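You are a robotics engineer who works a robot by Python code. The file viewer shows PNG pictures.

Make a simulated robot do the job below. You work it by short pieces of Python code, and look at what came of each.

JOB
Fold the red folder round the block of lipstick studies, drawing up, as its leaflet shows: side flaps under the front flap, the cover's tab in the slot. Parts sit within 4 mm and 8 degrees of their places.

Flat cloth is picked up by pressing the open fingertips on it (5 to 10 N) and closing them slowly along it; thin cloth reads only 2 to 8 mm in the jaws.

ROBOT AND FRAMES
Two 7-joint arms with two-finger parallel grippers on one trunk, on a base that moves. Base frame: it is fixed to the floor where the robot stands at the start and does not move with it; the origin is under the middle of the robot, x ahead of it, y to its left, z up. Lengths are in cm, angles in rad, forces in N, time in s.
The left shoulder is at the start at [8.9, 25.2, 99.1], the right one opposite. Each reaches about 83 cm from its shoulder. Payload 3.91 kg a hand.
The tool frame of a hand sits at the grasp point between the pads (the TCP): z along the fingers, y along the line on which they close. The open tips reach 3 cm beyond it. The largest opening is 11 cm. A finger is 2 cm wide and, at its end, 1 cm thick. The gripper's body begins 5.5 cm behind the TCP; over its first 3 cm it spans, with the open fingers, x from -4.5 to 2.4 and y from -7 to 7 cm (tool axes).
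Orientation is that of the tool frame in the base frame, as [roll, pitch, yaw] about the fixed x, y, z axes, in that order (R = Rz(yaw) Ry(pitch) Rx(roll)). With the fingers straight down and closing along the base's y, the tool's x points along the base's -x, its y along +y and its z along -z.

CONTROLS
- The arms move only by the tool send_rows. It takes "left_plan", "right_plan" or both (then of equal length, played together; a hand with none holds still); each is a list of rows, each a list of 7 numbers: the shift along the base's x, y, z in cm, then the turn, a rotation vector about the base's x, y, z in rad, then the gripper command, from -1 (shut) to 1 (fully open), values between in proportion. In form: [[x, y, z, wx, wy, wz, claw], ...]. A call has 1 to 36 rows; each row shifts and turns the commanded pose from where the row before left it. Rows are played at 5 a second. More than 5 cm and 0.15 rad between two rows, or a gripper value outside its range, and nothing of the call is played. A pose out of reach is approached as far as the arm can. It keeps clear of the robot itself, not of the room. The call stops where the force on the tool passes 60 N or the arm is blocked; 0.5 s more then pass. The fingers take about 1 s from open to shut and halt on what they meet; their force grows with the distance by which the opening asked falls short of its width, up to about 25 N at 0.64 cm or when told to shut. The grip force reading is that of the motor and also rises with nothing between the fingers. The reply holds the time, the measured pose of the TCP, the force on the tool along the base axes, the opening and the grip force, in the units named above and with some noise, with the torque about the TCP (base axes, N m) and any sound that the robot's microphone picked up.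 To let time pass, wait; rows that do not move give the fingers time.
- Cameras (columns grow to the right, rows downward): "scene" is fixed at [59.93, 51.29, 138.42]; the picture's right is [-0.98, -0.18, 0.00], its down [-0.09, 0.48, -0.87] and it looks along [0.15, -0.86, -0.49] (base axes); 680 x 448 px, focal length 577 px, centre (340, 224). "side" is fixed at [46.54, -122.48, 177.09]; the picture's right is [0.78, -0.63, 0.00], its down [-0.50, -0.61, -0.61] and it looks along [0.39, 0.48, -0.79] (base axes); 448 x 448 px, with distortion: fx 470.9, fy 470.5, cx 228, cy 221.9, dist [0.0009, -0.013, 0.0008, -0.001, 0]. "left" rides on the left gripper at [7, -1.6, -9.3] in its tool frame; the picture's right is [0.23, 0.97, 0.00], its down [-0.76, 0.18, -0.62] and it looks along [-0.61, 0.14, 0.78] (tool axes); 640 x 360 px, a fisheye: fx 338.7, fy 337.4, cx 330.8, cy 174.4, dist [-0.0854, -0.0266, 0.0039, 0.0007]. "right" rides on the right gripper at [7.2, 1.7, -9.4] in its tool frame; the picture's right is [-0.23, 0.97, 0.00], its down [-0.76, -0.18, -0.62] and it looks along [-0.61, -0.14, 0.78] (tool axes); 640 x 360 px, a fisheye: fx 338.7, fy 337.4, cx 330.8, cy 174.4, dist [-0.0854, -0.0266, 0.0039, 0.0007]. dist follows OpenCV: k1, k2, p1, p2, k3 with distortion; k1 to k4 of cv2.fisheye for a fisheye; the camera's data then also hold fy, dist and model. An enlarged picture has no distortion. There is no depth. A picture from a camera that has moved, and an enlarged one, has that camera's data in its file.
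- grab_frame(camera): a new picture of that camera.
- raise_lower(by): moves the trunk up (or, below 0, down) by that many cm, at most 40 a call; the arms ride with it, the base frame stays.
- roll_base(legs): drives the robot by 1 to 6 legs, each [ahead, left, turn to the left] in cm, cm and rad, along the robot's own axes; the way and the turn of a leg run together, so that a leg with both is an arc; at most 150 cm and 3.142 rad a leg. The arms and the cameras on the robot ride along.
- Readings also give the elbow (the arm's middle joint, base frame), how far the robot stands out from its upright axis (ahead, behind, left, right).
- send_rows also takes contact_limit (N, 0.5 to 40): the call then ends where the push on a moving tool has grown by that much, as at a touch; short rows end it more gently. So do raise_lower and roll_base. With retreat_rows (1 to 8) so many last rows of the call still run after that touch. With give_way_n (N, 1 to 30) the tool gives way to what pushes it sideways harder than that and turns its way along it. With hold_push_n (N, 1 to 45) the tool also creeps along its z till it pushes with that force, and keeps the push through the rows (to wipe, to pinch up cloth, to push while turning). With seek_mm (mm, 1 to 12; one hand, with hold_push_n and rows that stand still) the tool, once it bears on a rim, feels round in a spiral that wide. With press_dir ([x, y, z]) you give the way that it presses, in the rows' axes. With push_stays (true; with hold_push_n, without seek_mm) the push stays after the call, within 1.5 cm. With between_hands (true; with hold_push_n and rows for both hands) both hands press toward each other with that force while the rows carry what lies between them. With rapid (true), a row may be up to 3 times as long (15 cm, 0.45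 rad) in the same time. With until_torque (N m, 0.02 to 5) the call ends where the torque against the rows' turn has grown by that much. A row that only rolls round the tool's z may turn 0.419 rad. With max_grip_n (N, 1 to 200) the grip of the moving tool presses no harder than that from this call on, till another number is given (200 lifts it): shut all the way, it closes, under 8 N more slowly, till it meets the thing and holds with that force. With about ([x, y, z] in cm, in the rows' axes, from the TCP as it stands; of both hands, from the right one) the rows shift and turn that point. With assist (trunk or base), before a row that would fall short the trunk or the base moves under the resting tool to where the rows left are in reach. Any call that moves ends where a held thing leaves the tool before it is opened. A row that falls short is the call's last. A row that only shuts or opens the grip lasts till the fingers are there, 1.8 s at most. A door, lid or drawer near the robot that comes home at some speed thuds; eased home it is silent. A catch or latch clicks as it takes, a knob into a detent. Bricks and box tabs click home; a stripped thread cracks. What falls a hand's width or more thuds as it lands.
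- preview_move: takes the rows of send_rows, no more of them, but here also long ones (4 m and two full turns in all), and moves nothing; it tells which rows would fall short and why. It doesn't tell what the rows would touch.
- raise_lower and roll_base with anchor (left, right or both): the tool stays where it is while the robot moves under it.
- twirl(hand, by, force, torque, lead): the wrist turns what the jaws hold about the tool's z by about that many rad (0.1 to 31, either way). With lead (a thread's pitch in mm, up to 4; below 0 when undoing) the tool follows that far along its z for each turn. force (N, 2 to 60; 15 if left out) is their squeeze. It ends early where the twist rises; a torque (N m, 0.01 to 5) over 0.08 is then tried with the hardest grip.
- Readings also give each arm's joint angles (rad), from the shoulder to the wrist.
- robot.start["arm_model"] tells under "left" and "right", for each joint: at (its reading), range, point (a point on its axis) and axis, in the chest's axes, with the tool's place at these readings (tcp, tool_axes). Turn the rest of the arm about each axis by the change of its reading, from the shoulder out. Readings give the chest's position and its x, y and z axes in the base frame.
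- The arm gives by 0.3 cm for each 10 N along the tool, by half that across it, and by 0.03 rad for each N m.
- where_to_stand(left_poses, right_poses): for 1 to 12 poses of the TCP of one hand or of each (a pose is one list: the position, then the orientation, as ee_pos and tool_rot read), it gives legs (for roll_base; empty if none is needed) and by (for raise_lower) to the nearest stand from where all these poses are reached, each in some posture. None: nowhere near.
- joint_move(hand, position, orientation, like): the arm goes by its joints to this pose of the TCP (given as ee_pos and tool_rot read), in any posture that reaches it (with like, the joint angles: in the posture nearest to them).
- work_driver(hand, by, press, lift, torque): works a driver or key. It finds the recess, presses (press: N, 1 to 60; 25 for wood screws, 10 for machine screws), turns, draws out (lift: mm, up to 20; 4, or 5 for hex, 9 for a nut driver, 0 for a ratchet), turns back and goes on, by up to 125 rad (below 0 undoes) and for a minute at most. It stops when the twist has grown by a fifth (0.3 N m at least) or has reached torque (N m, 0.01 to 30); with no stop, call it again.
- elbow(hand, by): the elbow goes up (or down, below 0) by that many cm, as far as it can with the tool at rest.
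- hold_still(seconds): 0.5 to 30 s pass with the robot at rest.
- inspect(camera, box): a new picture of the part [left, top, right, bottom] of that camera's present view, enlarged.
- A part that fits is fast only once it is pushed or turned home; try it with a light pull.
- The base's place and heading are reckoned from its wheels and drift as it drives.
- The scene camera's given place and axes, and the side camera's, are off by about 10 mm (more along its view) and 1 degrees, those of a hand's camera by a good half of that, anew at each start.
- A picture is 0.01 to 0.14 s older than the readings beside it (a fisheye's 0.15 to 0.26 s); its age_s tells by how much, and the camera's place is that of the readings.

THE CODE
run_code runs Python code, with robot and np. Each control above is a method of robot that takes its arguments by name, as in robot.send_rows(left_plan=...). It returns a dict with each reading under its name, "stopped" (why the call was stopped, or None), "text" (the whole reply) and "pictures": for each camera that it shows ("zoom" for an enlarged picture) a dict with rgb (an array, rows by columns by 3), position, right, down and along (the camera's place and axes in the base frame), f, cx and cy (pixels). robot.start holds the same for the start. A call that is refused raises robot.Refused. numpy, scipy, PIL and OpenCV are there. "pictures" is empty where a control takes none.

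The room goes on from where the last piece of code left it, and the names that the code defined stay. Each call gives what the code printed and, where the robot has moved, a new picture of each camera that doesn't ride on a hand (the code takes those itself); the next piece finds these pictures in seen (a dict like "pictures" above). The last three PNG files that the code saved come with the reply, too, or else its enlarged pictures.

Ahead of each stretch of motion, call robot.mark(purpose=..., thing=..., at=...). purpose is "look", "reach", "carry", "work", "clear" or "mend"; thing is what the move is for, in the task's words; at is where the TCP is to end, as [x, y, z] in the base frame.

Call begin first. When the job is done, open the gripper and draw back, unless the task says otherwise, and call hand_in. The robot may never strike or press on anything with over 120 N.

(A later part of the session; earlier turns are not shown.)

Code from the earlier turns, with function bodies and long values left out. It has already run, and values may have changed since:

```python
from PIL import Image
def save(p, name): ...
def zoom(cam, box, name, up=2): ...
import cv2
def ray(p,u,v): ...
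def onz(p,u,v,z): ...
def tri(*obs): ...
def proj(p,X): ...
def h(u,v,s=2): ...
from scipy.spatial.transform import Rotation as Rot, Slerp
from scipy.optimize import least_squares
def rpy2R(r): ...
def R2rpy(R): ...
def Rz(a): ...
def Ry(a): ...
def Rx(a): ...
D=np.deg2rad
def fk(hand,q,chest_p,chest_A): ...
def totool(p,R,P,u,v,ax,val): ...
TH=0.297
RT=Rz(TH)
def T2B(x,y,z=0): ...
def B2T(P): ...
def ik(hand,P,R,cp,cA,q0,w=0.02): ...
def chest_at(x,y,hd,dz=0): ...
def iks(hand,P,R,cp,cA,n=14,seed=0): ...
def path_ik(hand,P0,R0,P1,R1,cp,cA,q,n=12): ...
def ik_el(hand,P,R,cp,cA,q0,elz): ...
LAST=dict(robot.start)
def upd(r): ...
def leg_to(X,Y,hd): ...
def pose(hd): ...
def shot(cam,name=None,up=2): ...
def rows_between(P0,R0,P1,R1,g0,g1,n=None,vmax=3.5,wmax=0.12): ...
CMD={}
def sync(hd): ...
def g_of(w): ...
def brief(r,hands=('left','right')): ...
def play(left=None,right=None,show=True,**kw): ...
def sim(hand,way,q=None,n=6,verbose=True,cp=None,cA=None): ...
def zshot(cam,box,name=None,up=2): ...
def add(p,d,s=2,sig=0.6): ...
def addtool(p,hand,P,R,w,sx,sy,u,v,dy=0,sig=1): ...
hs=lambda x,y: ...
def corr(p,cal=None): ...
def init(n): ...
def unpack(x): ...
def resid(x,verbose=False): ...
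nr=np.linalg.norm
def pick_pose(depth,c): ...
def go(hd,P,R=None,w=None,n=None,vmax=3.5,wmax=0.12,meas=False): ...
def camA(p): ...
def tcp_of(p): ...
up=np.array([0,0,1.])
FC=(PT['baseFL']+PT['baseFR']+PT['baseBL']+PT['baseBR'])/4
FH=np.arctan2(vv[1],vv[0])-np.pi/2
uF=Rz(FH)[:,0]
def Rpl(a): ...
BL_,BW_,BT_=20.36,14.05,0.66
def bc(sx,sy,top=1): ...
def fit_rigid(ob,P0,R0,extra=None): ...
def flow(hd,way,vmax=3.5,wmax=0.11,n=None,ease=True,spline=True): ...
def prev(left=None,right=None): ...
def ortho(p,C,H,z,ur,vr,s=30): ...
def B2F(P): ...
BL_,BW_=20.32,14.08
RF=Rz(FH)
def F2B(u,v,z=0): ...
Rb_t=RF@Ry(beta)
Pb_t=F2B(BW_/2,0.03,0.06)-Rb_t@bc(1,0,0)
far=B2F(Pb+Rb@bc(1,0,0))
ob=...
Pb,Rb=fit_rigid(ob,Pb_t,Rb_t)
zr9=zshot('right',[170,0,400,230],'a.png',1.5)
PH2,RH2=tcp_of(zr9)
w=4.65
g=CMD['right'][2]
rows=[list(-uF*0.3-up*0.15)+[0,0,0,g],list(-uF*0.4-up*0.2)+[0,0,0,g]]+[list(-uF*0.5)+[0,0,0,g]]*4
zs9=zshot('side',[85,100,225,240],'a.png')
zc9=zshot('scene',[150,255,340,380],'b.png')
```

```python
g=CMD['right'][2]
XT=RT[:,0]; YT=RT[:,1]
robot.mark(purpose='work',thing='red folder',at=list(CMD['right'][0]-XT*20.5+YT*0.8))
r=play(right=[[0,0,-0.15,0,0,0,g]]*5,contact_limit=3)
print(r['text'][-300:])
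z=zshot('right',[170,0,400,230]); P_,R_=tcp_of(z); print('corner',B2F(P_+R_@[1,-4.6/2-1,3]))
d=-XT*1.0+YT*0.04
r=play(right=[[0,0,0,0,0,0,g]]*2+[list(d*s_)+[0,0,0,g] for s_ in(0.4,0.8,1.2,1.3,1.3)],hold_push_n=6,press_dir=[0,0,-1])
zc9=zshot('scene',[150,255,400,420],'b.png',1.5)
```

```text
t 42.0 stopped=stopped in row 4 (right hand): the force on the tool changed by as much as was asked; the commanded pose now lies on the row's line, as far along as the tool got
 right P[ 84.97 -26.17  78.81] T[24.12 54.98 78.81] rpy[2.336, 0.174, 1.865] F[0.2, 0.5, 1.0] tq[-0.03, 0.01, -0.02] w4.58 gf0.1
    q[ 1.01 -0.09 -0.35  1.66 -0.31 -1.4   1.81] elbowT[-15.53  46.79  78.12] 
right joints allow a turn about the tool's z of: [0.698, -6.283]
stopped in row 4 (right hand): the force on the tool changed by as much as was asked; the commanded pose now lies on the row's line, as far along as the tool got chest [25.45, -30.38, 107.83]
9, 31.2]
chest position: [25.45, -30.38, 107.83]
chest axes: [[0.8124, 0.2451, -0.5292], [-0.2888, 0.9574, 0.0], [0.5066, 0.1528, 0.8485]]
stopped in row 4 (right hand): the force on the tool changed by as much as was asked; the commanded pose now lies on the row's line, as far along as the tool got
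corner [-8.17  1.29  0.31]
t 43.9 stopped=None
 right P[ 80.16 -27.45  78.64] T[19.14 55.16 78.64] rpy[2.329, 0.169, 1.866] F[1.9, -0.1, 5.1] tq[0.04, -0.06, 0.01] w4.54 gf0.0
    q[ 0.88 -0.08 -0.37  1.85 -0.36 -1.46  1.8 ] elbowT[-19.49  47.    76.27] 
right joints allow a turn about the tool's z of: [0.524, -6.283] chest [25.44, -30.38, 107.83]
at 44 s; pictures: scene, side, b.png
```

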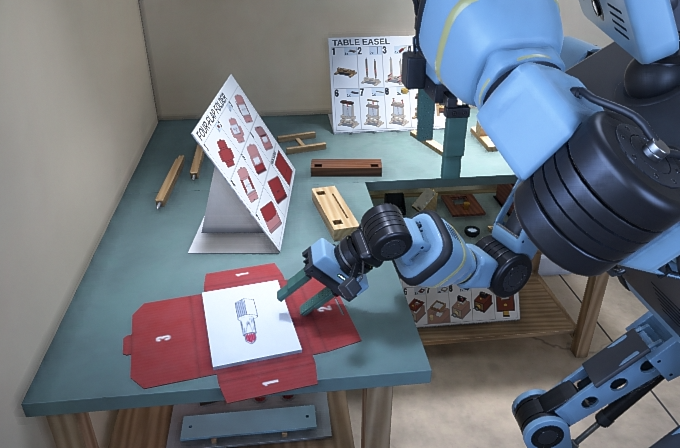

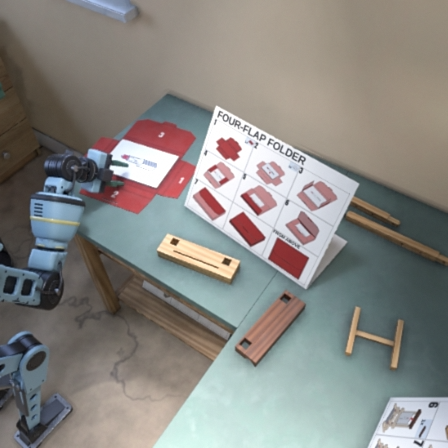

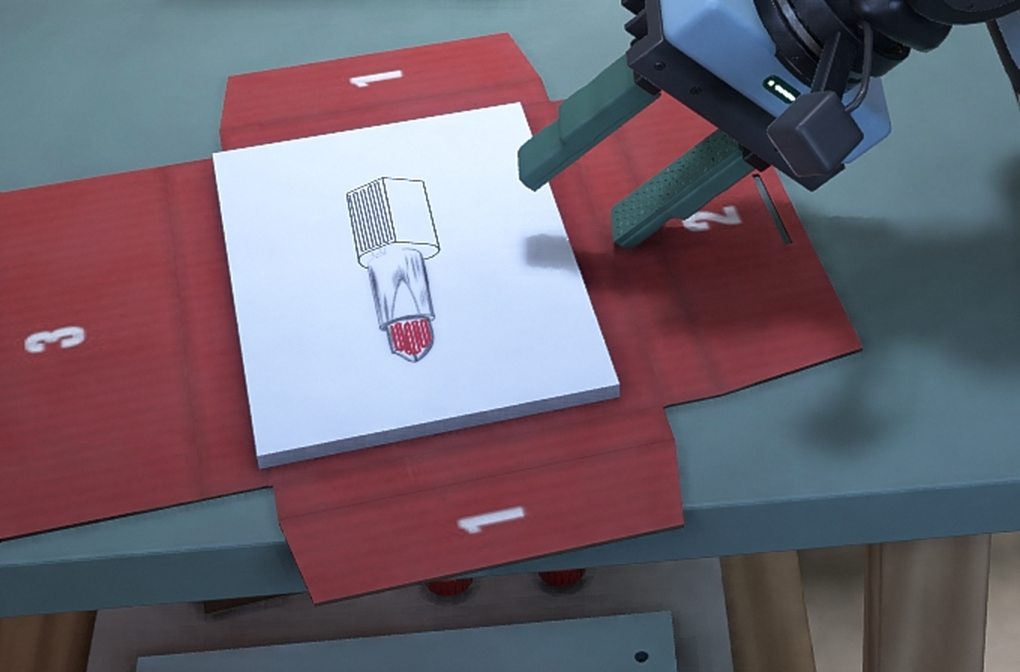

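```python
d=-XT*1.0+YT*0.05
steps=[0.6,1.2,1.6,1.8,1.8,1.8,1.8,1.8,1.4,0.9,0.4]; print(sum(steps))
rows=[list(d*s_)+[0,0,0,g] for s_ in steps]
t=prev(right=rows); print(t)
if t.startswith('every'):
    r=play(right=rows,hold_push_n=6,press_dir=[0,0,-1])
    r=upd(robot.hold_still(seconds=0.5)); brief(r,['right'])
    zc9=zshot('scene',[190,255,470,420],'b.png'); zs9=zshot('side',[40,110,200,270],'a.png'); zl9=zshot('left',[100,0,400,250],'c.png')
```

```text
15.1
every row is in reach
t 46.5 stopped=None
 right P[ 65.62 -31.24  78.66] T[ 4.13 55.79 78.66] rpy[2.33, 0.171, 1.864] F[2.0, 0.2, 5.5] tq[0.05, -0.06, 0.01] w4.54 gf0.0
    q[ 0.49 -0.07 -0.54  2.32 -0.56 -1.57  1.79] elbowT[-32.15  46.7   73.51] 
right joints allow a turn about the tool's z of: [0.175, -6.283] chest [25.46, -30.37, 107.83]
t 47.0 stopped=None
 right P[ 65.62 -31.24  78.65] T[ 4.13 55.79 78.65] rpy[2.33, 0.171, 1.864] F[2.6, 0.9, 4.9] tq[0.04, -0.09, -0.01] w4.52 gf0.0
    q[ 0.49 -0.07 -0.54  2.32 -0.56 -1.57  1.79] elbowT[-32.15  46.7   73.51]  chest [25.46, -30.37, 107.83]
at 47 s; pictures: scene, side, b.png, a.png, c.png
```

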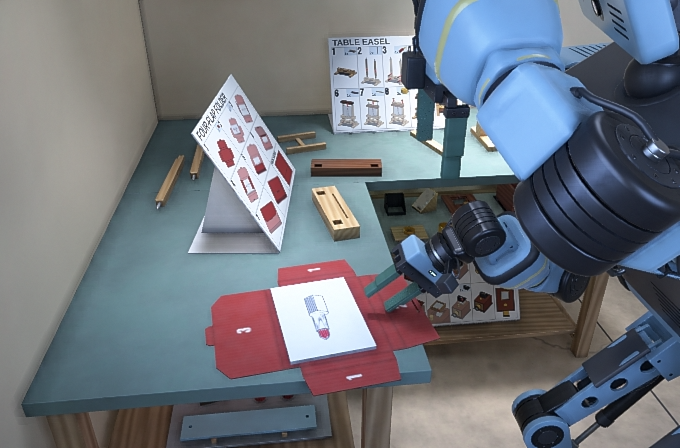

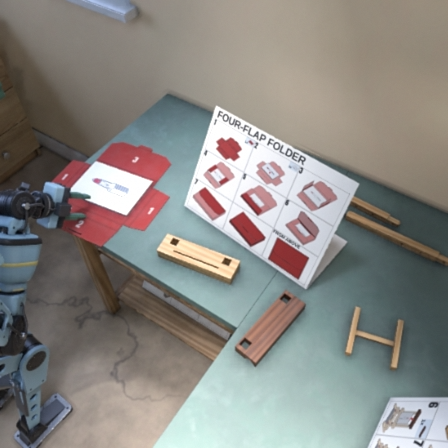

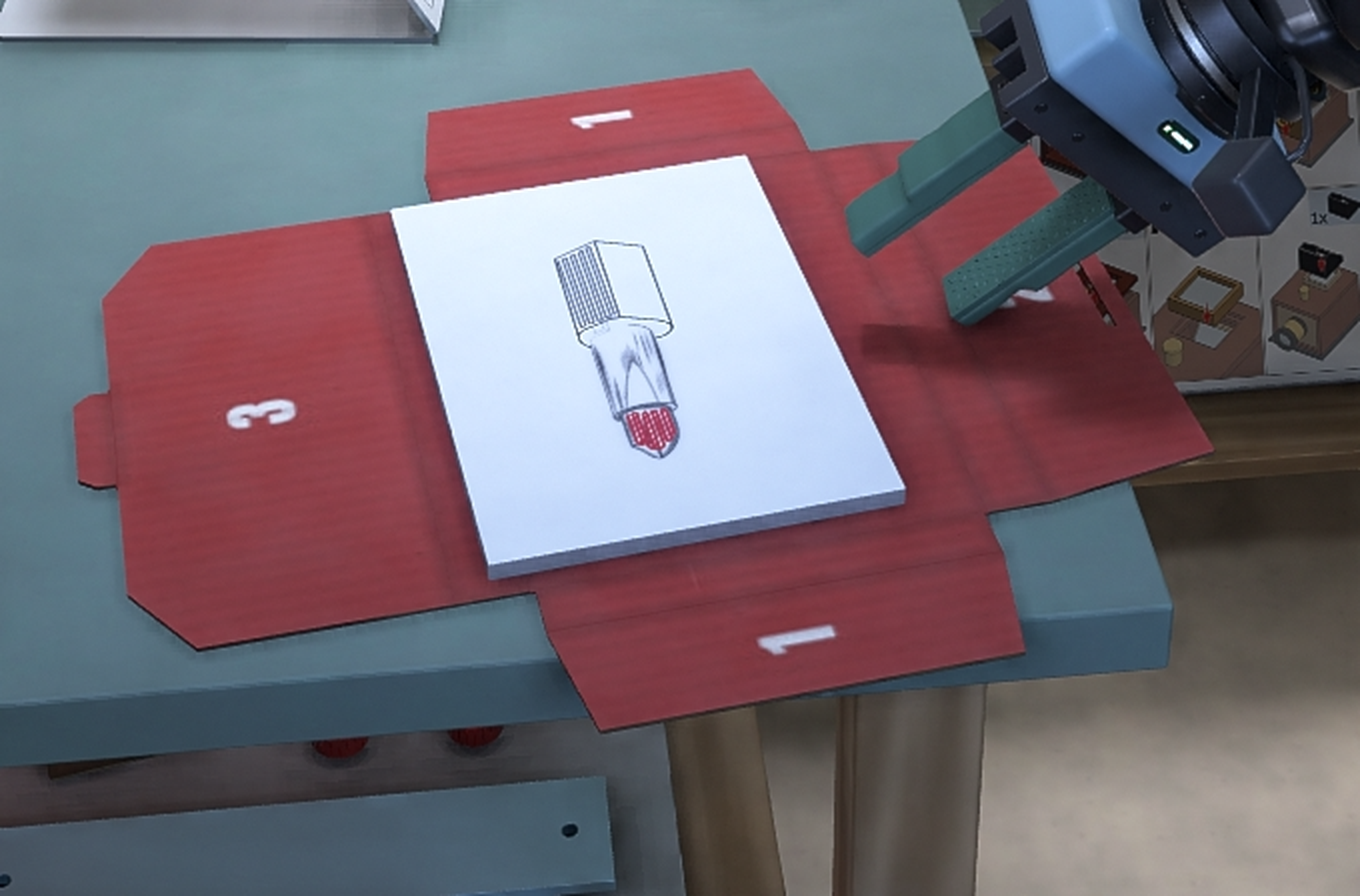

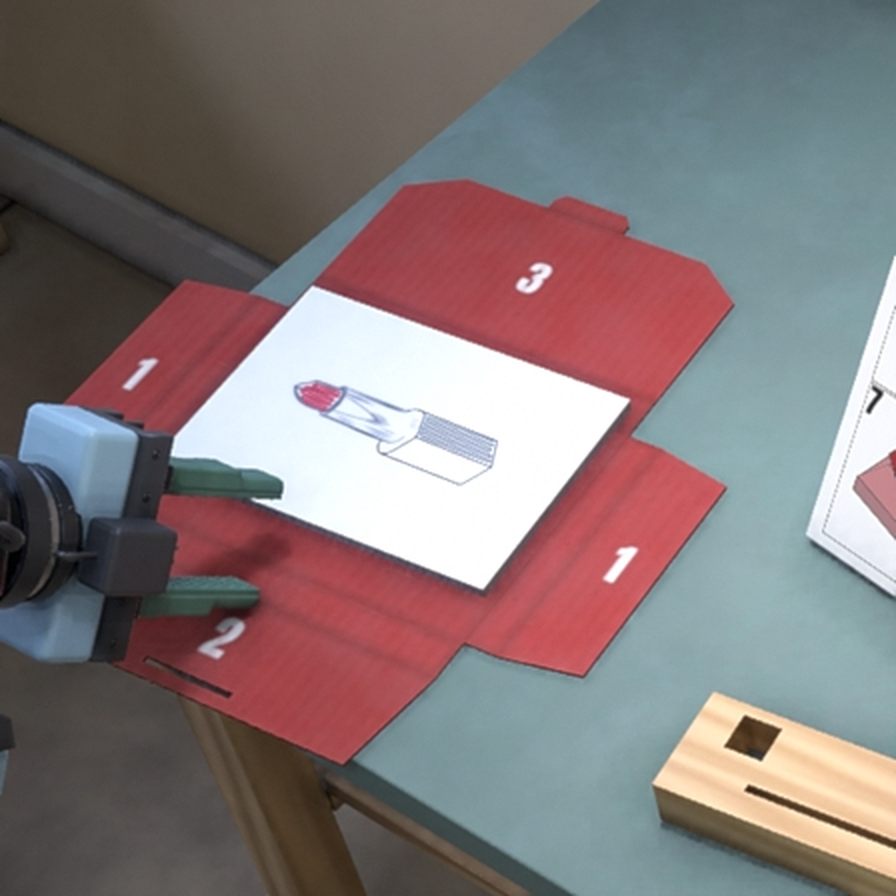

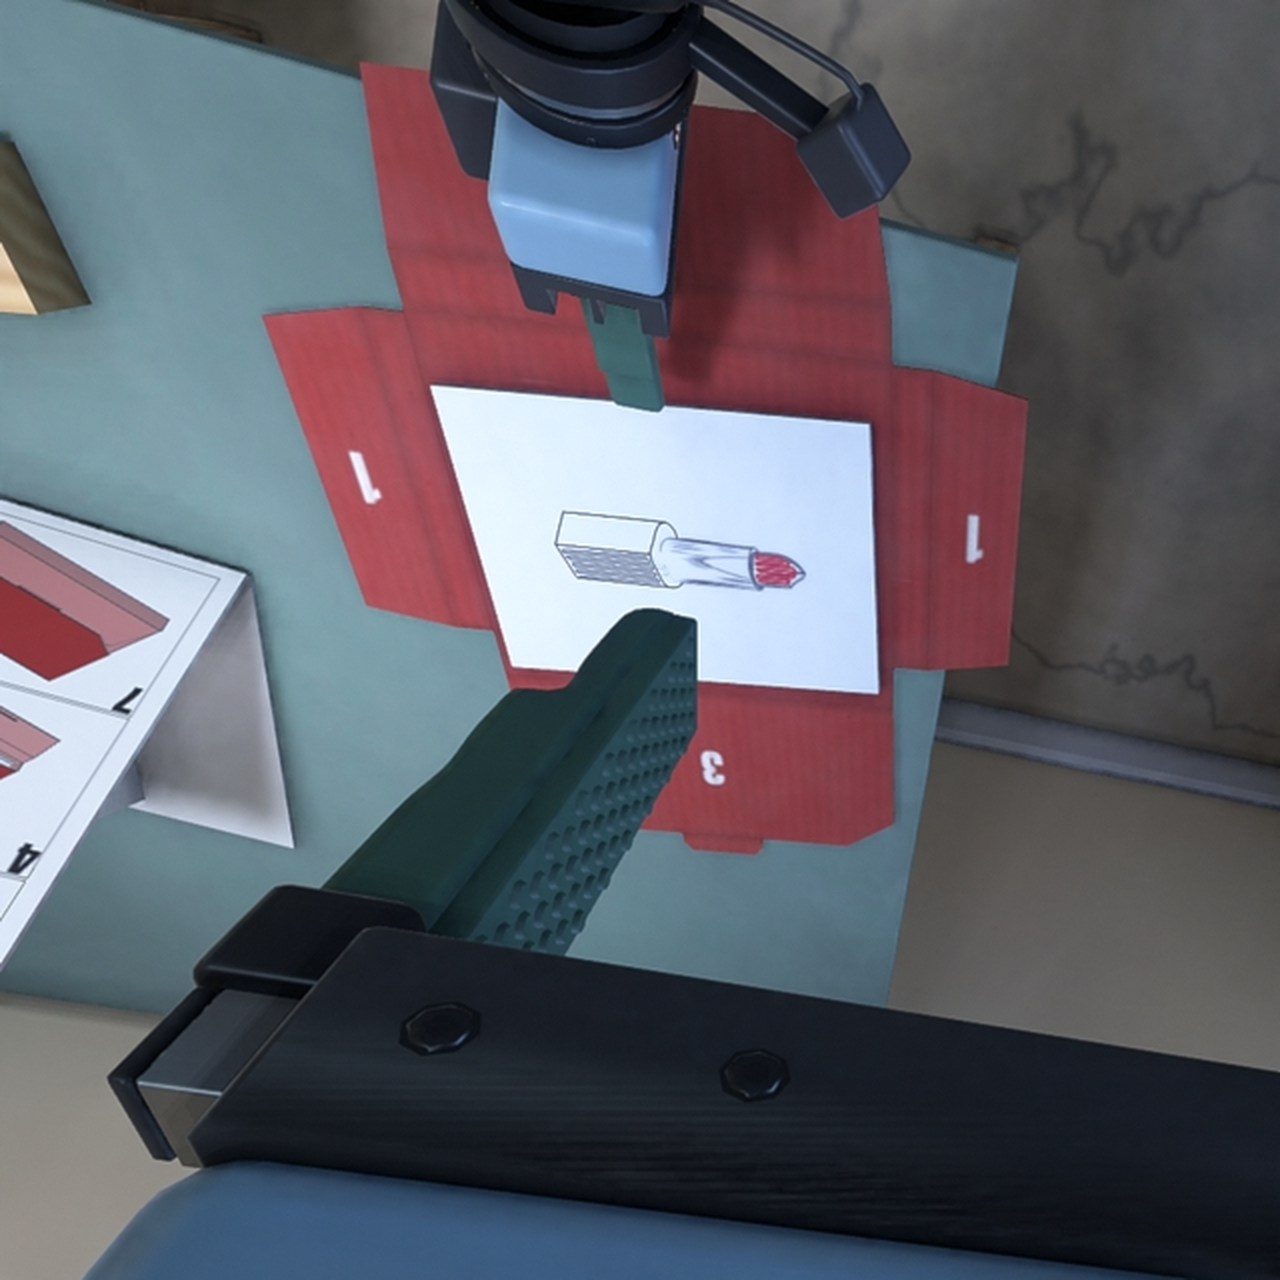

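```python
TH_=0.19; HU=7.77; HV=11.0
# hinge axes in the card's mid-plane; folder frame origin: centre of base, mid-plane
CH={'L':(np.array([0,1,0.]),HV,[1.93,4.55]),'R':(np.array([0,-1,0.]),HV,[1.93,4.55]),'F':(np.array([-1,0,0.]),HU,[2.2,6.33]),'C':(np.array([1,0,0.]),HU,[2.5,10.22,1.3])}
POLY={'L':[[(0,7.62),(1.93,7.62),(1.93,-7.62),(0,-7.62)],[(0,7.58),(4.55,6.85),(4.55,-6.85),(0,-7.58)]],
'F':[[(0,11),(2.2,11),(2.2,-11),(0,-11)],[(0,11),(6.33,9.97),(6.33,-9.97),(0,-11)]],
'C':[[(0,11),(2.5,11),(2.5,-11),(0,-11)],[(0,11),(8.15,11),(10.22,7.92),(10.22,-7.92),(8.15,-11),(0,-11)],[(0,2.5),(0.8,2.5),(1.3,2.0),(1.3,-2.0),(0.8,-2.5),(0,-2.5)]]}
POLY['R']=POLY['L']
ST=dict(x=FC[0],y=FC[1],z=73.85,h=FH,L1=0,L2=0,R1=0,R2=0,F1=0,F2=0,C1=0,C2=0,C3=0,bu=0,bv=0,bh=0)
def fpt(st,ch,k,s,t,n=0.0):
    """point on chain ch, panel k (1..), s along panel from its hinge, t across (u for sides, v for front/cover), n toward the inner face"""
    if ch=='B': p=np.array([s,t,n])
    elif ch=='K': p=np.array([st['bu'],st['bv'],TH_/2])+Rz(D(st['bh']))@np.array([s*BW_/2,t*BL_/2,n*BT_])
    else:
        o,d0,Ls=CH[ch]; e=np.array([1,0,0.]) if ch in'LR' else np.array([0,1,0.]); p=o*d0; a=0
        for i in range(k):
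            a+=D(st[ch+str(i+1)]); dv=o*np.cos(a)+up*np.sin(a)
            p=p+dv*(Ls[i] if i<k-1 else s)
        p=p+e*t+n*(up*np.cos(a)-o*np.sin(a))
    return np.array([st['x'],st['y'],st['z']])+Rz(st['h'])@p
def F2B(u,v,z=0,st=None):
    st=st or ST; return np.array([st['x'],st['y'],st['z']])+Rz(st['h'])@np.array([u,v,z])
def B2F(P,st=None):
    st=st or ST; return Rz(st['h']).T@(np.array(P)-[st['x'],st['y'],st['z']])
I=TH_/2
NP={'baseFL':('B',0,-7.63,11,I),'baseFR':('B',0,-7.63,-11,I),'baseBL':('B',0,7.63,11,I),'baseBR':('B',0,7.63,-11,I),
'frontL':('F',2,6.33,9.97,I),'frontR':('F',2,6.33,-9.97,I),'sideLF':('L',2,4.5,-6.85,I),'sideLB':('L',2,4.5,6.85,I),'sideRF':('R',2,4.5,-6.85,I),'sideRB':('R',2,4.5,6.85,I),
'covL1':('C',2,8.15,11,I),'covL2':('C',2,10.22,7.92,I),'covR1':('C',2,8.15,-11,I),'covR2':('C',2,10.22,-7.92,I),
'b1':('K',0,1,1,1),'b2':('K',0,1,-1,1),'b3':('K',0,-1,-1,1),'b4':('K',0,-1,1,1)}
def fit(obs,free,st=None,s=2,quiet=False):
    st=dict(st or ST); x0=np.array([st[k] for k in free],float)
    cs={id(p):corr(p) for p,_ in obs}
    def f(x):
        t=dict(st); t.update(zip(free,x))
        return np.concatenate([proj(cs[id(p)],fpt(t,*(NP[k] if isinstance(k,str) else k)))[0]-h(*uv,s) for p,d in obs for k,uv in d.items()])
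    r_=least_squares(f,x0,loss='soft_l1'); st.update(zip(free,r_.x))
    if not quiet: print('rms %.2f max %.1f'%(np.sqrt(np.mean(r_.fun**2)),np.abs(r_.fun).max()),{k:round(float(np.rad2deg(st[k]) if k=='h' else st[k]),2) for k in free},'T',B2T([st['x'],st['y'],st['z']]))
    return st
oc={'baseFL':(987,513),'baseBL':(536,593),'baseFR':(806,150),'frontL':(1214,450),'sideLF':(1026,652),'sideLB':(601,730),'sideRF':(751,69),'sideRB':(428,112),'covL1':(198,647),'covL2':(128,594),'covR2':(103,300),'covR1':(153,245),'b1':(489,566),'b2':(390,209),'b3':(747,155),'b4':(905,488)}
os_={'baseFR':(466,644),'baseBR':(633,437),'frontR':(345,763),'sideRF':(583,676),'sideRB':(726,486),'sideLB':(184,280),'covL1':(403,186),'covL2':(467,180),'covR2':(707,262),'covR1':(734,303),'b1':(313,286),'b2':(629,399),'b3':(485,589)}
ol={'frontR':(360,63),'baseFR':(401,311),'baseFL':(891,366),'sideRF':(263,316),'sideRB':(366,605),'sideLF':(1028,401),'sideLB':(1007,665),'baseBR':(494,630),'baseBL':(893,668),'covL1':(892,823),'covL2':(849,845),'b3':(430,385),'b4':(870,423),'b1':(878,694),'b2':(512,667)}
fr=['x','y','h','bu','bv','bh']
for o in ([(zc9,oc)],[(zs9,os_)],[(zl9,ol)]): fit(o,fr); fit(o,fr+['z'])
ST=fit([(zc9,oc),(zs9,os_),(zl9,ol)],fr+['z'])
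print('toe',B2T(onz(corr(dict(seen['side'],cam='side')),70,405,1)),'knee',B2T(tri((corr(dict(seen['side'],cam='side')),36,358),(corr(dict(seen['scene'],cam='scene')),532,410))[0]))
```

```text
rms 0.80 max 1.8 {'x': 75.29, 'y': -28.38, 'h': 24.33, 'bu': 2.1, 'bv': -0.12, 'bh': 0.91} T [14.22 55.7  73.85]
rms 0.72 max 2.1 {'x': 75.24, 'y': -28.18, 'h': 24.32, 'bu': 2.11, 'bv': -0.1, 'bh': 0.94, 'z': 74.03} T [14.23 55.9  74.03]
rms 0.60 max 1.7 {'x': 75.33, 'y': -28.31, 'h': 24.49, 'bu': 2.16, 'bv': -0.03, 'bh': 0.94} T [14.27 55.75 73.85]
rms 0.60 max 1.7 {'x': 75.35, 'y': -28.26, 'h': -1415.51, 'bu': 2.16, 'bv': -0.03, 'bh': 0.95, 'z': 73.79} T [14.3  55.8  73.79]
rms 0.74 max 1.7 {'x': 75.3, 'y': -28.26, 'h': 24.29, 'bu': 2.08, 'bv': -0.02, 'bh': 1.01} T [14.25 55.81 73.85]
rms 0.69 max 1.5 {'x': 75.26, 'y': -28.23, 'h': 24.3, 'bu': 2.07, 'bv': -0.03, 'bh': 1.01, 'z': 73.97} T [14.22 55.85 73.97]
rms 0.79 max 2.2 {'x': 75.28, 'y': -28.29, 'h': 24.35, 'bu': 2.11, 'bv': -0.06, 'bh': 0.99, 'z': 73.92} T [14.23 55.79 73.92]
toe [-30.22  53.94   1.  ] knee [-28.78  53.21  42.93]
at 47 s; pictures: none, as the robot has not moved
```

```python
def axesF():
    R=Rz(ST['h']); return R[:,0],R[:,1]
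def Rdown(xdir,lean=None):
    """fingers down, tool x along xdir; lean=(direction the wrist leans to, degrees)"""
    x=np.array(xdir,float); x/=nr(x); z=-up; R=np.array([x,np.cross(z,x),z]).T
    for d,a in (lean or []):
        R=Rot.from_rotvec(np.cross(up,d)*D(a)).as_matrix()@R
    return R
def tip(P,R): return np.array(P)-R[:,2]*3.0
uF,vF=axesF()
def chest_new(x,y,hd):
    bx,by,a=LAST['robot x, y, heading']; dR=Rz(hd-a)
    return T2B(x,y)+dR@(np.array(LAST['chest position'])-[bx,by,0]),(dR@np.array(LAST['chest axes']).T).T
RR0=Rdown(-vF); RL0=Rdown(vF); RB0=Rdown(-uF)
for stn in [(-30,56,TH),(-28,55,TH+.1)]:
    cp,cA=chest_new(*stn); print('stand',stn)
    q=np.array(LAST['right_joint angles']); 
    q=sim('right',[(T2B(6,54,88),Rdown(vF,[(-uF,40)]))],q,verbose=False,n=3)
    wayR=[(T2B(16,40,90),Rdown(-uF,[(-uF,15)])),(tip(F2B(0,-14,0),RR0),RR0),(tip(F2B(0,-18.5,0),RR0),RR0),(tip(F2B(0,-8,3),RR0),RR0),(tip(F2B(0,-4,1),Rdown(-vF,[(-vF,15)])),Rdown(-vF,[(-vF,15)])),(tip(F2B(-17.5,-2,0),RB0),RB0),(tip(F2B(-4,-2,3),RB0),RB0),(tip(F2B(22.8,0,0),RB0),RB0),(tip(F2B(8,0,14),RB0),RB0)]
    sim('right',wayR,q,cp=cp,cA=cA,n=4)
    print('  left')
    wayL=[(tip(F2B(10.5,0,0),RL0),RL0),(tip(F2B(0,4,1),Rdown(vF,[(vF,15)])),Rdown(vF,[(vF,15)])),(tip(F2B(0,18.5,0),RL0),RL0),(tip(F2B(0,8,3),RL0),RL0),(tip(F2B(4,3,1),Rdown(vF,[(vF,15)])),Rdown(vF,[(vF,15)]))]
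    sim('left',wayL,np.array(LAST['left_joint angles']),cp=cp,cA=cA,n=4)
```

```text
stand (-30, 56, 0.297)
    [ 0.81 -0.37 -0.12  2.23 -0.43 -1.98 -0.27] err 10.11 margin 0.03 elbow [-11.79  43.64  77.61] wrist [  9.16  40.54 100.06] minz 77.3
    [ 0.77 -0.37 -0.06  1.92 -0.42 -1.98 -1.79] err 9.42 margin 0.03 elbow [-12.96  43.47  77.14] wrist [14.56 42.26 91.08] minz 77.1
    [ 0.81 -0.37  0.08  1.93 -0.45 -1.98 -1.93] err 6.60 margin 0.03 elbow [-11.6   43.08  77.45] wrist [15.53 37.96 91.25] minz 77.2
    [ 0.76 -0.37 -0.24  1.92 -0.38 -1.98 -1.6 ] err 8.74 margin 0.03 elbow [-13.4   43.98  77.22] wrist [13.14 47.87 92.49] minz 77.2
    [ 0.76 -0.37 -0.2   1.88 -0.06 -1.98 -1.45] err 8.37 margin 0.03 elbow [-13.17  43.87  77.25] wrist [14.07 47.17 91.38] minz 77.2
    [ 0.09 -0.37 -0.68  2.4  -0.67 -1.98  0.02] err 6.46 margin 0.03 elbow [-33.99  45.06  78.66] wrist [-6.97 51.02 92.35] minz 76.2
    [ 0.61 -0.37 -0.45  2.01 -0.39 -1.98  0.14] err 9.14 margin 0.03 elbow [-18.08  44.53  76.43] wrist [ 7.25 52.62 92.12] minz 76.2
    [ 1.87 -0.37 -0.69  0.19  0.58 -1.46  0.36] err 7.23 margin 0.03 elbow [  7.52  45.09 101.24] wrist [35.14 57.9  96.14] minz 79.1
    [ 1.84  0.1  -1.09  1.47  1.22 -1.98  1.11] err 0.00 margin 0.03 elbow [10.05 30.71 98.74] wrist [ 22.17  56.8  109.92] minz 93.2
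  left
    [ 1.92  0.16 -1.6   1.33  1.39 -1.46 -0.27] err 0.00 margin 0.11 elbow [10.23 84.12 99.87] wrist [24.66 57.13 95.92] minz 99.9
    [ 1.83  0.52 -1.56  1.97  1.27 -1.29  0.01] err 0.00 margin 0.54 elbow [ 6.63 95.56 97.74] wrist [13.01 65.4  96.17] minz 97.7
    [ 1.88  0.79 -1.64  2.12  1.29 -1.45 -0.09] err 0.00 margin 0.40 elbow [  2.36 103.16 100.34] wrist [11.88 74.14 95.92] minz 98.4
    [ 1.93  0.47 -1.59  1.96  1.37 -1.53  0.05] err 0.00 margin 0.43 elbow [  8.02  94.1  100.65] wrist [13.22 63.72 98.92] minz 100.3
    [ 1.83  0.47 -1.53  1.82  1.32 -1.28 -0.11] err 0.00 margin 0.53 elbow [ 7.31 94.14 97.88] wrist [17.1  64.92 96.17] minz 97.9
stand (-28, 55, 0.397)
    [ 0.68 -0.37 -0.11  2.4  -0.49 -1.98 -0.29] err 10.73 margin 0.03 elbow [-12.46  44.1   76.48] wrist [ 8.05 40.86 99.32] minz 76.5
    [ 0.64 -0.37 -0.02  2.1  -0.45 -1.98 -1.8 ] err 10.01 margin 0.03 elbow [-13.56  43.75  76.15] wrist [13.67 42.39 90.63] minz 76.1
    [ 0.69 -0.37  0.12  2.1  -0.47 -1.98 -1.94] err 7.20 margin 0.03 elbow [-12.11  43.49  76.29] wrist [14.68 38.21 90.7 ] minz 76.2
    [ 0.62 -0.37 -0.22  2.09 -0.44 -1.98 -1.61] err 9.24 margin 0.03 elbow [-14.3   44.22  76.25] wrist [11.97 47.84 92.06] minz 76.2
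    [ 0.63 -0.37 -0.17  2.06 -0.11 -1.98 -1.46] err 8.90 margin 0.03 elbow [-14.05  44.12  76.24] wrist [12.96 47.09 90.88] minz 76.2
    [-0.   -0.37 -0.7   2.48 -0.73 -1.98  0.07] err 6.54 margin 0.03 elbow [-33.47  43.51  79.91] wrist [-6.54 50.88 93.07] minz 75.9
    [ 0.48 -0.37 -0.44  2.16 -0.47 -1.98  0.13] err 9.28 margin 0.03 elbow [-18.94  44.36  76.11] wrist [ 6.25 52.4  92.05] minz 76.1
    [ 1.59 -0.36 -0.07  0.69 -0.12 -1.75  0.3 ] err 8.14 margin 0.03 elbow [ 8.96 45.71 93.36] wrist [36.85 58.69 95.92] minz 77.4
    [ 1.25 -0.37 -0.29  1.46 -0.11 -1.98  0.36] err 13.82 margin 0.03 elbow [ 2.5 46.1 85. ] wrist [ 25.39  58.69 101.44] minz 85.0
  left
    [ 1.93  0.07 -1.62  1.31  1.39 -1.46 -0.29] err 0.00 margin 0.12 elbow [ 9.63 83.79 99.91] wrist [24.66 57.13 95.92] minz 99.9
    [ 1.83  0.43 -1.58  1.96  1.28 -1.29 -0.01] err 0.00 margin 0.55 elbow [ 5.89 95.4  97.6 ] wrist [13.01 65.4  96.17] minz 97.6
    [ 1.9   0.7  -1.67  2.1   1.3  -1.45 -0.12] err 0.00 margin 0.42 elbow [  1.65 102.92 100.32] wrist [11.88 74.14 95.92] minz 98.3
    [ 1.94  0.38 -1.61  1.95  1.37 -1.53  0.03] err 0.00 margin 0.44 elbow [  7.34  93.97 100.74] wrist [13.22 63.72 98.92] minz 100.3
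    [ 1.84  0.38 -1.55  1.8   1.33 -1.29 -0.13] err 0.00 margin 0.54 elbow [ 6.63 93.91 97.78] wrist [17.1  64.92 96.17] minz 97.8
at 47 s; pictures: none, as the robot has not moved
```

```python
cp=np.array(LAST['chest position']); cA=LAST['chest axes']
P0,R0=pose('right')
q1=sim('right',[(P0+up*5+XT*1.5,R0)],n=2)
Ph=T2B(6,52,88)
q2,e,m=ik('right',Ph,RR0,cp,cA,np.array([1.9,0.6,-1.6,2.0,1.3,-1.5,0.0])); print(q2,e,m)
for s_ in np.linspace(0,1,7):
    a,b,pts,_=fk('right',q1+(q2-q1)*s_,cp,cA); print(B2T(a+b[:,2]*3),'cam',B2T(a+b@[8.5,1.7,-9.4]),'el',B2T(pts[3]),'wr',B2T(pts[5]))
cp2,cA2=chest_new(-30,56,TH)
sim('right',wayR[1:],q2,cp=cp2,cA=cA2,n=4);
```

```text
[ 0.63 -0.13 -0.52  2.35 -0.55 -1.72  1.69] err 0.00 margin 0.16 elbow [-27.5   49.03  74.25] wrist [-8.14 58.07 96.53] minz 73.8
[ 2.05  0.72 -1.47  2.01  1.54 -1.64 -0.41] 1.086339305678964e-05 0.36984382764837664
[ 7.8  55.43 81.62] cam [ 0.02 65.5  89.79] el [-27.5   49.03  74.25] wr [-8.14 58.07 96.53]
[10.04 64.2  85.22] cam [-3.38 69.28 90.  ] el [-20.1   44.71  75.76] wr [-6.87 60.45 98.78]
[ 9.34 69.29 85.63] cam [-5.43 67.66 88.51] el [-13.47  40.3   79.41] wr [ -5.5   61.83 100.05]
[ 8.19 69.53 83.82] cam [-4.52 62.45 87.95] el [-8.3  35.89 84.83] wr [ -3.45  61.85 100.83]
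[ 7.62 65.41 82.08] cam [-1.42 55.95 89.68] el [-5.11 31.55 91.43] wr [ -0.56  60.25 101.84]
[ 7.17 58.78 82.29] cam [ 2.32 49.51 93.22] el [-4.19 27.37 98.44] wr [  2.84  56.95 103.78]
[ 6. 52. 85.] cam [ 5.4  43.35 97.4 ] el [ -5.52  23.43 105.05] wr [  6.  52. 107.]
    [ 1.88  0.66 -1.6   1.94  1.32 -1.47 -0.4 ] err 0.00 margin 0.41 elbow [ 4.92 13.34 99.65] wrist [16.02 41.9  95.92] minz 99.7
    [ 1.88  0.77 -1.6   1.95  1.33 -1.45 -0.5 ] err 0.00 margin 0.54 elbow [  2.75  10.19 100.28] wrist [16.59 37.44 95.92] minz 99.8
    [ 1.92  0.5  -1.57  1.91  1.37 -1.54 -0.28] err 0.00 margin 0.47 elbow [  7.64  17.98 100.48] wrist [15.25 47.85 98.92] minz 100.3
    [ 1.8   0.54 -1.51  1.9   1.36 -1.31 -0.35] err 0.00 margin 0.52 elbow [ 6.21 16.75 97.34] wrist [15.47 46.17 96.17] minz 97.3
    [ 1.53  0.36 -1.49  2.35  1.06 -1.85  1.77] err 0.00 margin 0.15 elbow [ 4.34 22.42 88.75] wrist [-2.87 51.57 95.92] minz 88.8
    [ 1.68  0.33 -1.35  1.97  1.2  -1.79  1.42] err 0.00 margin 0.17 elbow [ 7.11 23.13 93.31] wrist [10.52 53.29 98.92] minz 90.0
    [ 1.92 -0.34 -1.33  0.19  1.23 -1.41  0.4 ] err 1.61 margin 0.06 elbow [  7.52  45.09 101.24] wrist [35.14 57.9  96.14] minz 94.4
    [ 1.95  0.14 -1.24  1.47  1.36 -1.85  1.14] err 0.00 margin 0.15 elbow [ 10.63  29.31 101.92] wrist [ 22.17  56.8  109.92] minz 100.4
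at 47 s; pictures: none, as the robot has not moved
```

```python
robot.mark(purpose='reach',thing='right side flap',at=list(tip(F2B(0,-15,0.1),RR0)))
sync('right')
r=play(right=[[0,0,0.6,0,0,0,g],list(up*2+XT*0.6)+[0,0,0,g-0.3],list(up*2.6+XT*0.9)+[0,0,0,-0.9]],show=False)
r=upd(robot.joint_move(hand='right',position=[float(x) for x in Ph],orientation=[float(x) for x in R2rpy(RR0)],like=[float(x) for x in q2])); brief(r,['right'])
if r['stopped'] is None and nr(pose('right')[0]-Ph)<1:
    gT=T2B(-30,56); r=upd(robot.roll_base(legs=[leg_to(gT[0],gT[1],TH+0.03)])); brief(r); print(r['robot x, y, heading'])
```

```text
t 51.8 stopped=None
 right P[ 68.56 -34.5   88.09] T[ 5.99 51.82 88.09] rpy[-3.139, 0.005, -1.148] F[0.1, -0.1, -0.5] tq[0.03, -0.01, 0.0] w0.50 gf0.0
    q[ 2.01  0.72 -1.42  2.01  1.52 -1.67 -0.41] elbowT[ -5.63  23.66 104.02]  chest [25.46, -30.38, 107.91]
t 53.8 stopped=None
 left P[ 71.82 -22.09 113.88] T[ 12.74  62.73 113.88] rpy[3.141, -0.003, -2.812] F[-0.1, 0.9, -0.7] tq[0.0, 0.02, 0.0] w10.99 gf0.0
    q[ 2.47  0.28 -1.18  1.62  1.96 -2.01  1.49] elbowT[  7.2   89.29 118.76]
 right P[ 81.45 -40.95  87.95] T[16.42 41.88 87.95] rpy[-3.138, 0.002, -1.114] F[0.5, -0.7, -0.2] tq[0.0, 0.02, 0.03] w0.50 gf0.1
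    q[ 2.01  0.71 -1.42  2.01  1.52 -1.67 -0.41] elbowT[  5.95  13.01 103.96]  chest [38.4, -38.66, 107.86]
[32.9, -40.53, 0.329]
at 54 s; pictures: scene, side
```

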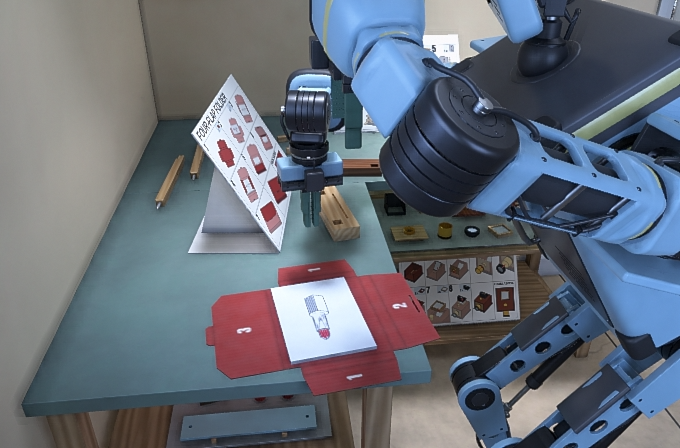

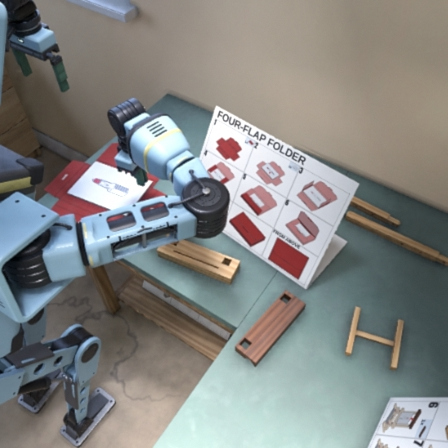

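```python
r=upd(robot.hold_still(seconds=0.5)); sync('left'); sync('right')
def overlay(p,st=None,name=None,up_=2,pts=False):
    st=st or ST; c=corr(p)
    im=np.array(Image.fromarray(np.asarray(p['rgb']).astype(np.uint8)).resize((int(p['rgb'].shape[1]*up_),int(p['rgb'].shape[0]*up_)),Image.LANCZOS))
    def poly(Ps,col):
        Ps=np.array(Ps); 
        for a,b in zip(Ps,np.roll(Ps,-1,0)):
            X=a+(b-a)*np.linspace(0,1,40)[:,None]
            X=X[((X-c['position'])@c['along'])>1]
            if len(X)==0: continue
            for u,v in (proj(c,X)+.5)*up_-.5:
                if abs(u)<5000 and abs(v)<5000: cv2.circle(im,(int(round(u)),int(round(v))),1,col,-1)
    for ch in 'LRFC':
        for k,pl in enumerate(POLY[ch]): poly([fpt(st,ch,k+1,s_,t_,I if k<1 or abs(st[ch+'1']+st[ch+'2'])<90 else -I) for s_,t_ in pl],(255,255,0))
    poly([fpt(st,'F',2,s_,t_,-I if st['F1']+st['F2']>90 else I) for s_,t_ in[(5.19,2.62),(5.55,2.62),(5.55,-2.62),(5.19,-2.62)]],(0,255,255))
    poly([fpt(st,'K',0,a,b,1) for a,b in[(1,1),(1,-1),(-1,-1),(-1,1)]],(0,160,255))
    if name: Image.fromarray(im).save(name)
    return im
zl=zshot('left',[150,0,420,200]); zr=zshot('right',[110,0,530,260])
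overlay(zl,name='a.png'); overlay(zr,name='b.png');
```

```text
at 54 s; pictures: scene, side, a.png, b.png
```

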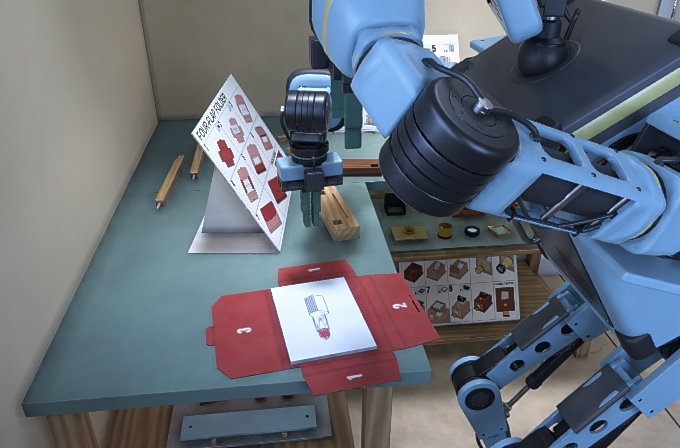

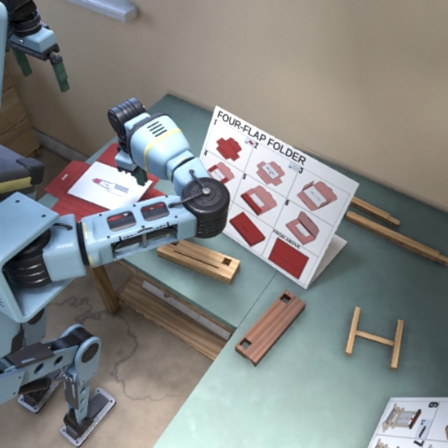

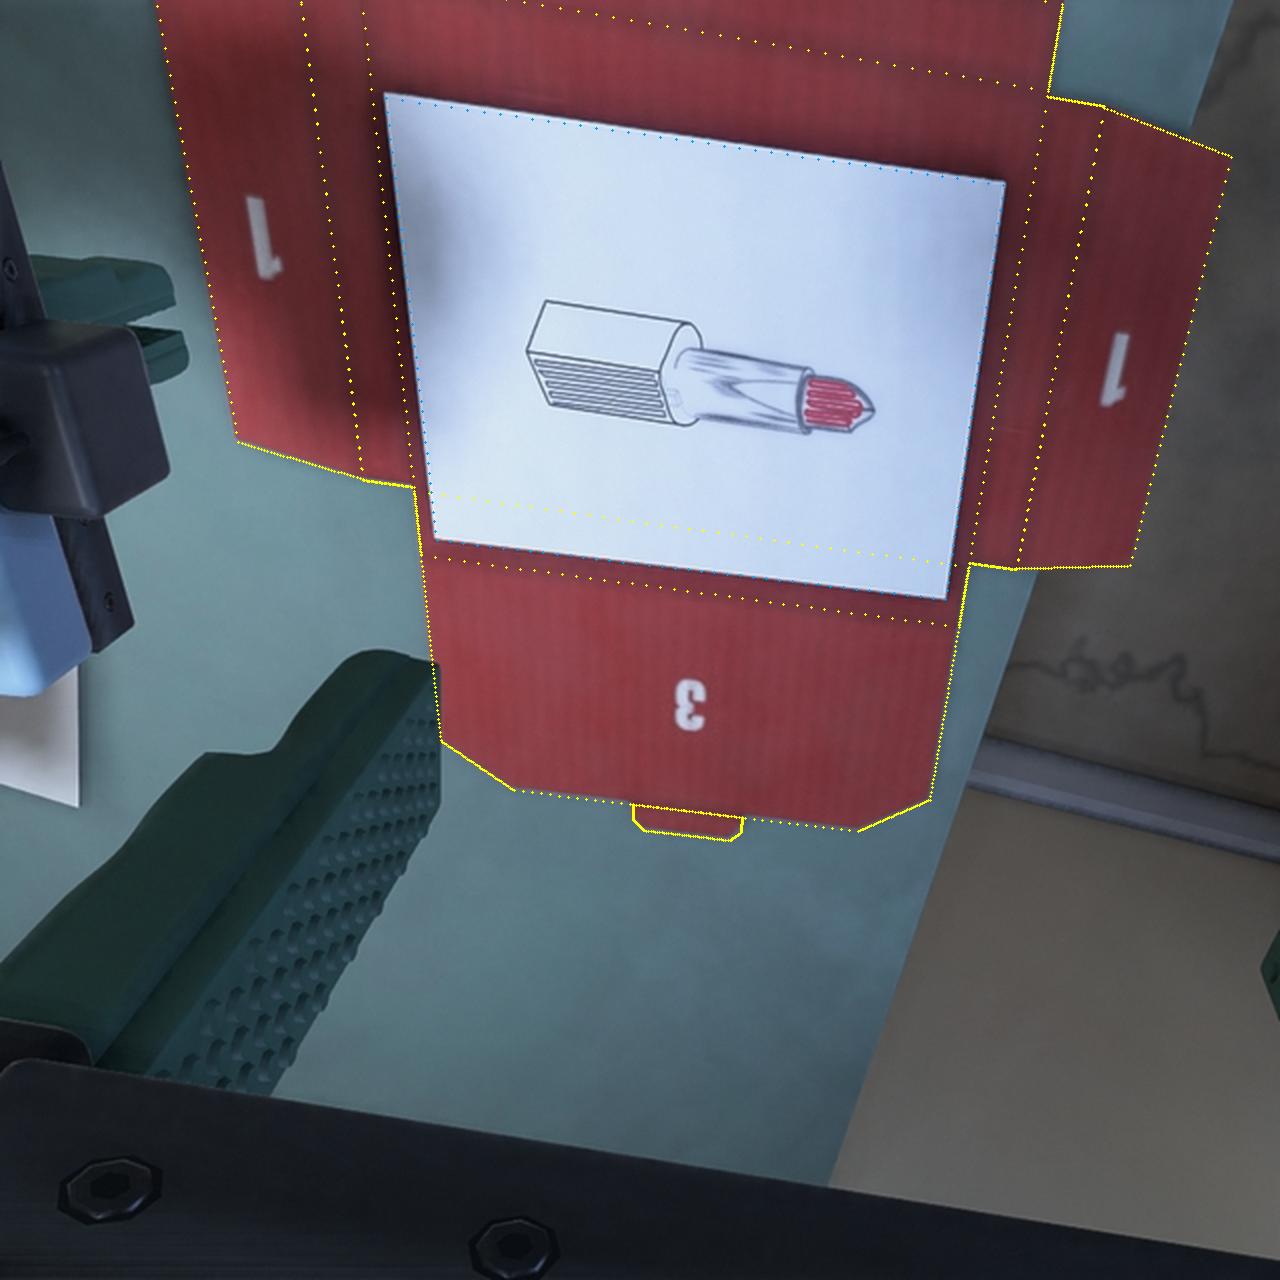

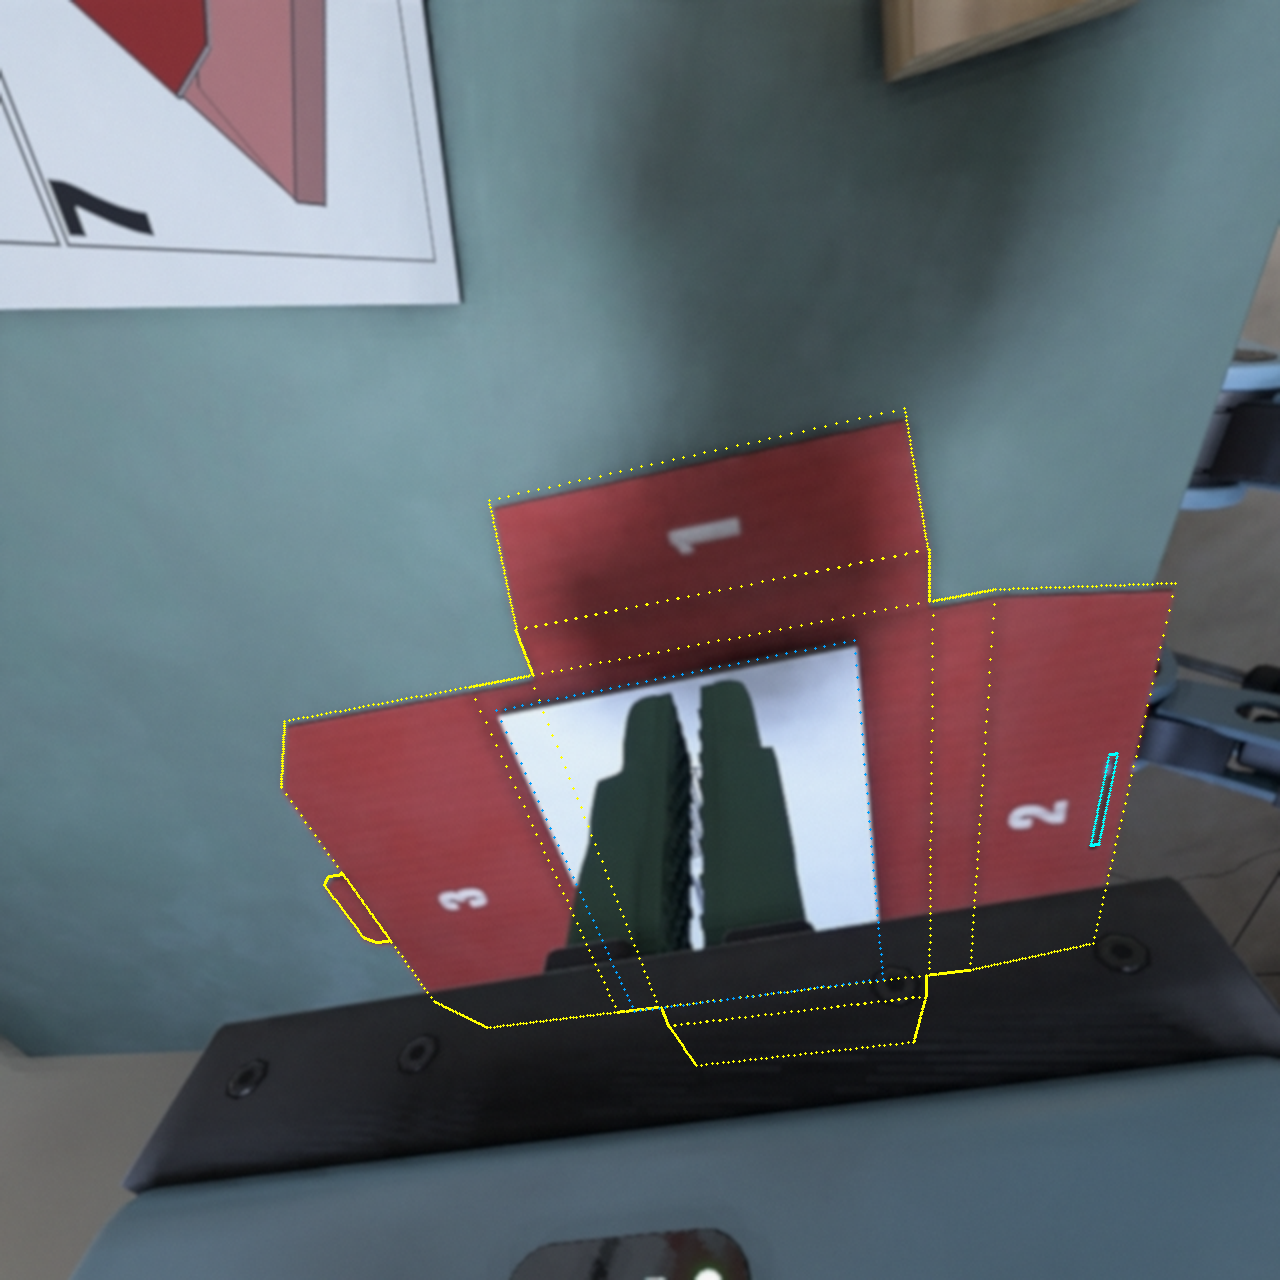

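```python
zl10,zr10=zl,zr
def both(wl,wr,**kw):
    n=max(len(flow('left',wl,**kw)),len(flow('right',wr,**kw)))
    return dict(left=flow('left',wl,n=n),right=flow('right',wr,n=n))
robot.mark(purpose='mend',thing='block of lipstick studies',at=list(tip(F2B(8.0,0,0.4),RL0)))
pl=both([(tip(F2B(10.9,1.0,9),RL0),RL0,0),(tip(F2B(10.9,0,1.6),RL0),RL0,0)],[(tip(F2B(0,-15.2,1.0),RR0),RR0,0)])
t=prev(**pl); print(len(pl['left']),t)
if t.startswith('every'):
    r=play(**pl)
    r=play(right=[[0,0,-0.15,0,0,0,-1]]*10,contact_limit=3)
    r=upd(robot.hold_still(seconds=0.5)); brief(r)
    zl=zshot('left',[110,0,530,260]); zr=zshot('right',[110,0,530,260])
    for z in(zl,zr): P_,R_=tcp_of(z); print('tip cam',B2F(P_+R_[:,2]*3),'rep',B2F(z['P']+z['R'][:,2]*3))
    overlay(zl,name='a.png'); overlay(zr,name='b.png');
```

```text
18 every row is in reach
t 58.4 stopped=None
 left P[ 85.11 -23.98  78.44] T[24.89 57.03 78.44] rpy[3.138, -0.004, 1.995] F[0.1, -0.7, 0.7] tq[0.02, 0.02, -0.04] w0.00 gf19.8
    q[ 2.03  0.1  -1.72  1.28  1.52 -1.39 -0.29] elbowT[ 10.    83.54 103.31]
 right P[ 81.79 -42.22  78.  ] T[16.38 40.56 78.  ] rpy[-3.141, 0.002, -1.146] F[0.6, 0.1, 0.3] tq[-0.01, 0.01, 0.0] w0.00 gf19.8
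    q[ 1.83  0.74 -1.52  1.98  1.32 -1.52 -0.43] elbowT[ 4.59 12.15 99.22] 
left joints allow a turn about the tool's z of: [2.618, -3.316]
right joints allow a turn about the tool's z of: [3.491, -2.618] chest [38.39, -38.66, 107.84]
t 60.3 stopped=stopped in row 7 (right hand): the force on the tool changed by as much as was asked; the commanded pose now lies on the row's line, as far along as the tool got
 right P[ 81.74 -42.11  77.24] T[16.36 40.68 77.24] rpy[-3.141, 0.002, -1.146] F[-0.1, -0.4, 1.3] tq[0.0, 0.01, 0.01] w0.00 gf19.8
    q[ 1.82  0.73 -1.52  1.97  1.3  -1.51 -0.43] elbowT[ 4.52 12.36 98.79] 
right joints allow a turn about the tool's z of: [3.491, -2.618]
stopped in row 7 (right hand): the force on the tool changed by as much as was asked; the commanded pose now lies on the row's line, as far along as the tool got chest [38.39, -38.66, 107.83]
t 60.8 stopped=None
 left P[ 85.11 -23.96  78.44] T[24.9  57.05 78.44] rpy[3.138, -0.004, 1.995] F[0.2, 0.6, -0.1] tq[-0.04, 0.0, 0.0] w0.00 gf19.6
    q[ 2.03  0.1  -1.72  1.28  1.52 -1.39 -0.29] elbowT[ 10.    83.54 103.31]
 right P[ 81.73 -42.11  77.24] T[16.35 40.69 77.24] rpy[-3.141, 0.002, -1.146] F[0.1, -0.6, 0.3] tq[-0.01, 0.0, 0.0] w0.00 gf19.6
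    q[ 1.82  0.73 -1.52  1.97  1.3  -1.51 -0.43] elbowT[ 4.52 12.36 98.79]  chest [38.39, -38.66, 107.84]
tip cam [10.73  0.01  1.56] rep [10.75 -0.09  1.52]
tip cam [  0.1  -15.23   0.24] rep [  0.18 -15.24   0.32]
at 61 s; pictures: scene, side, a.png, b.png
```

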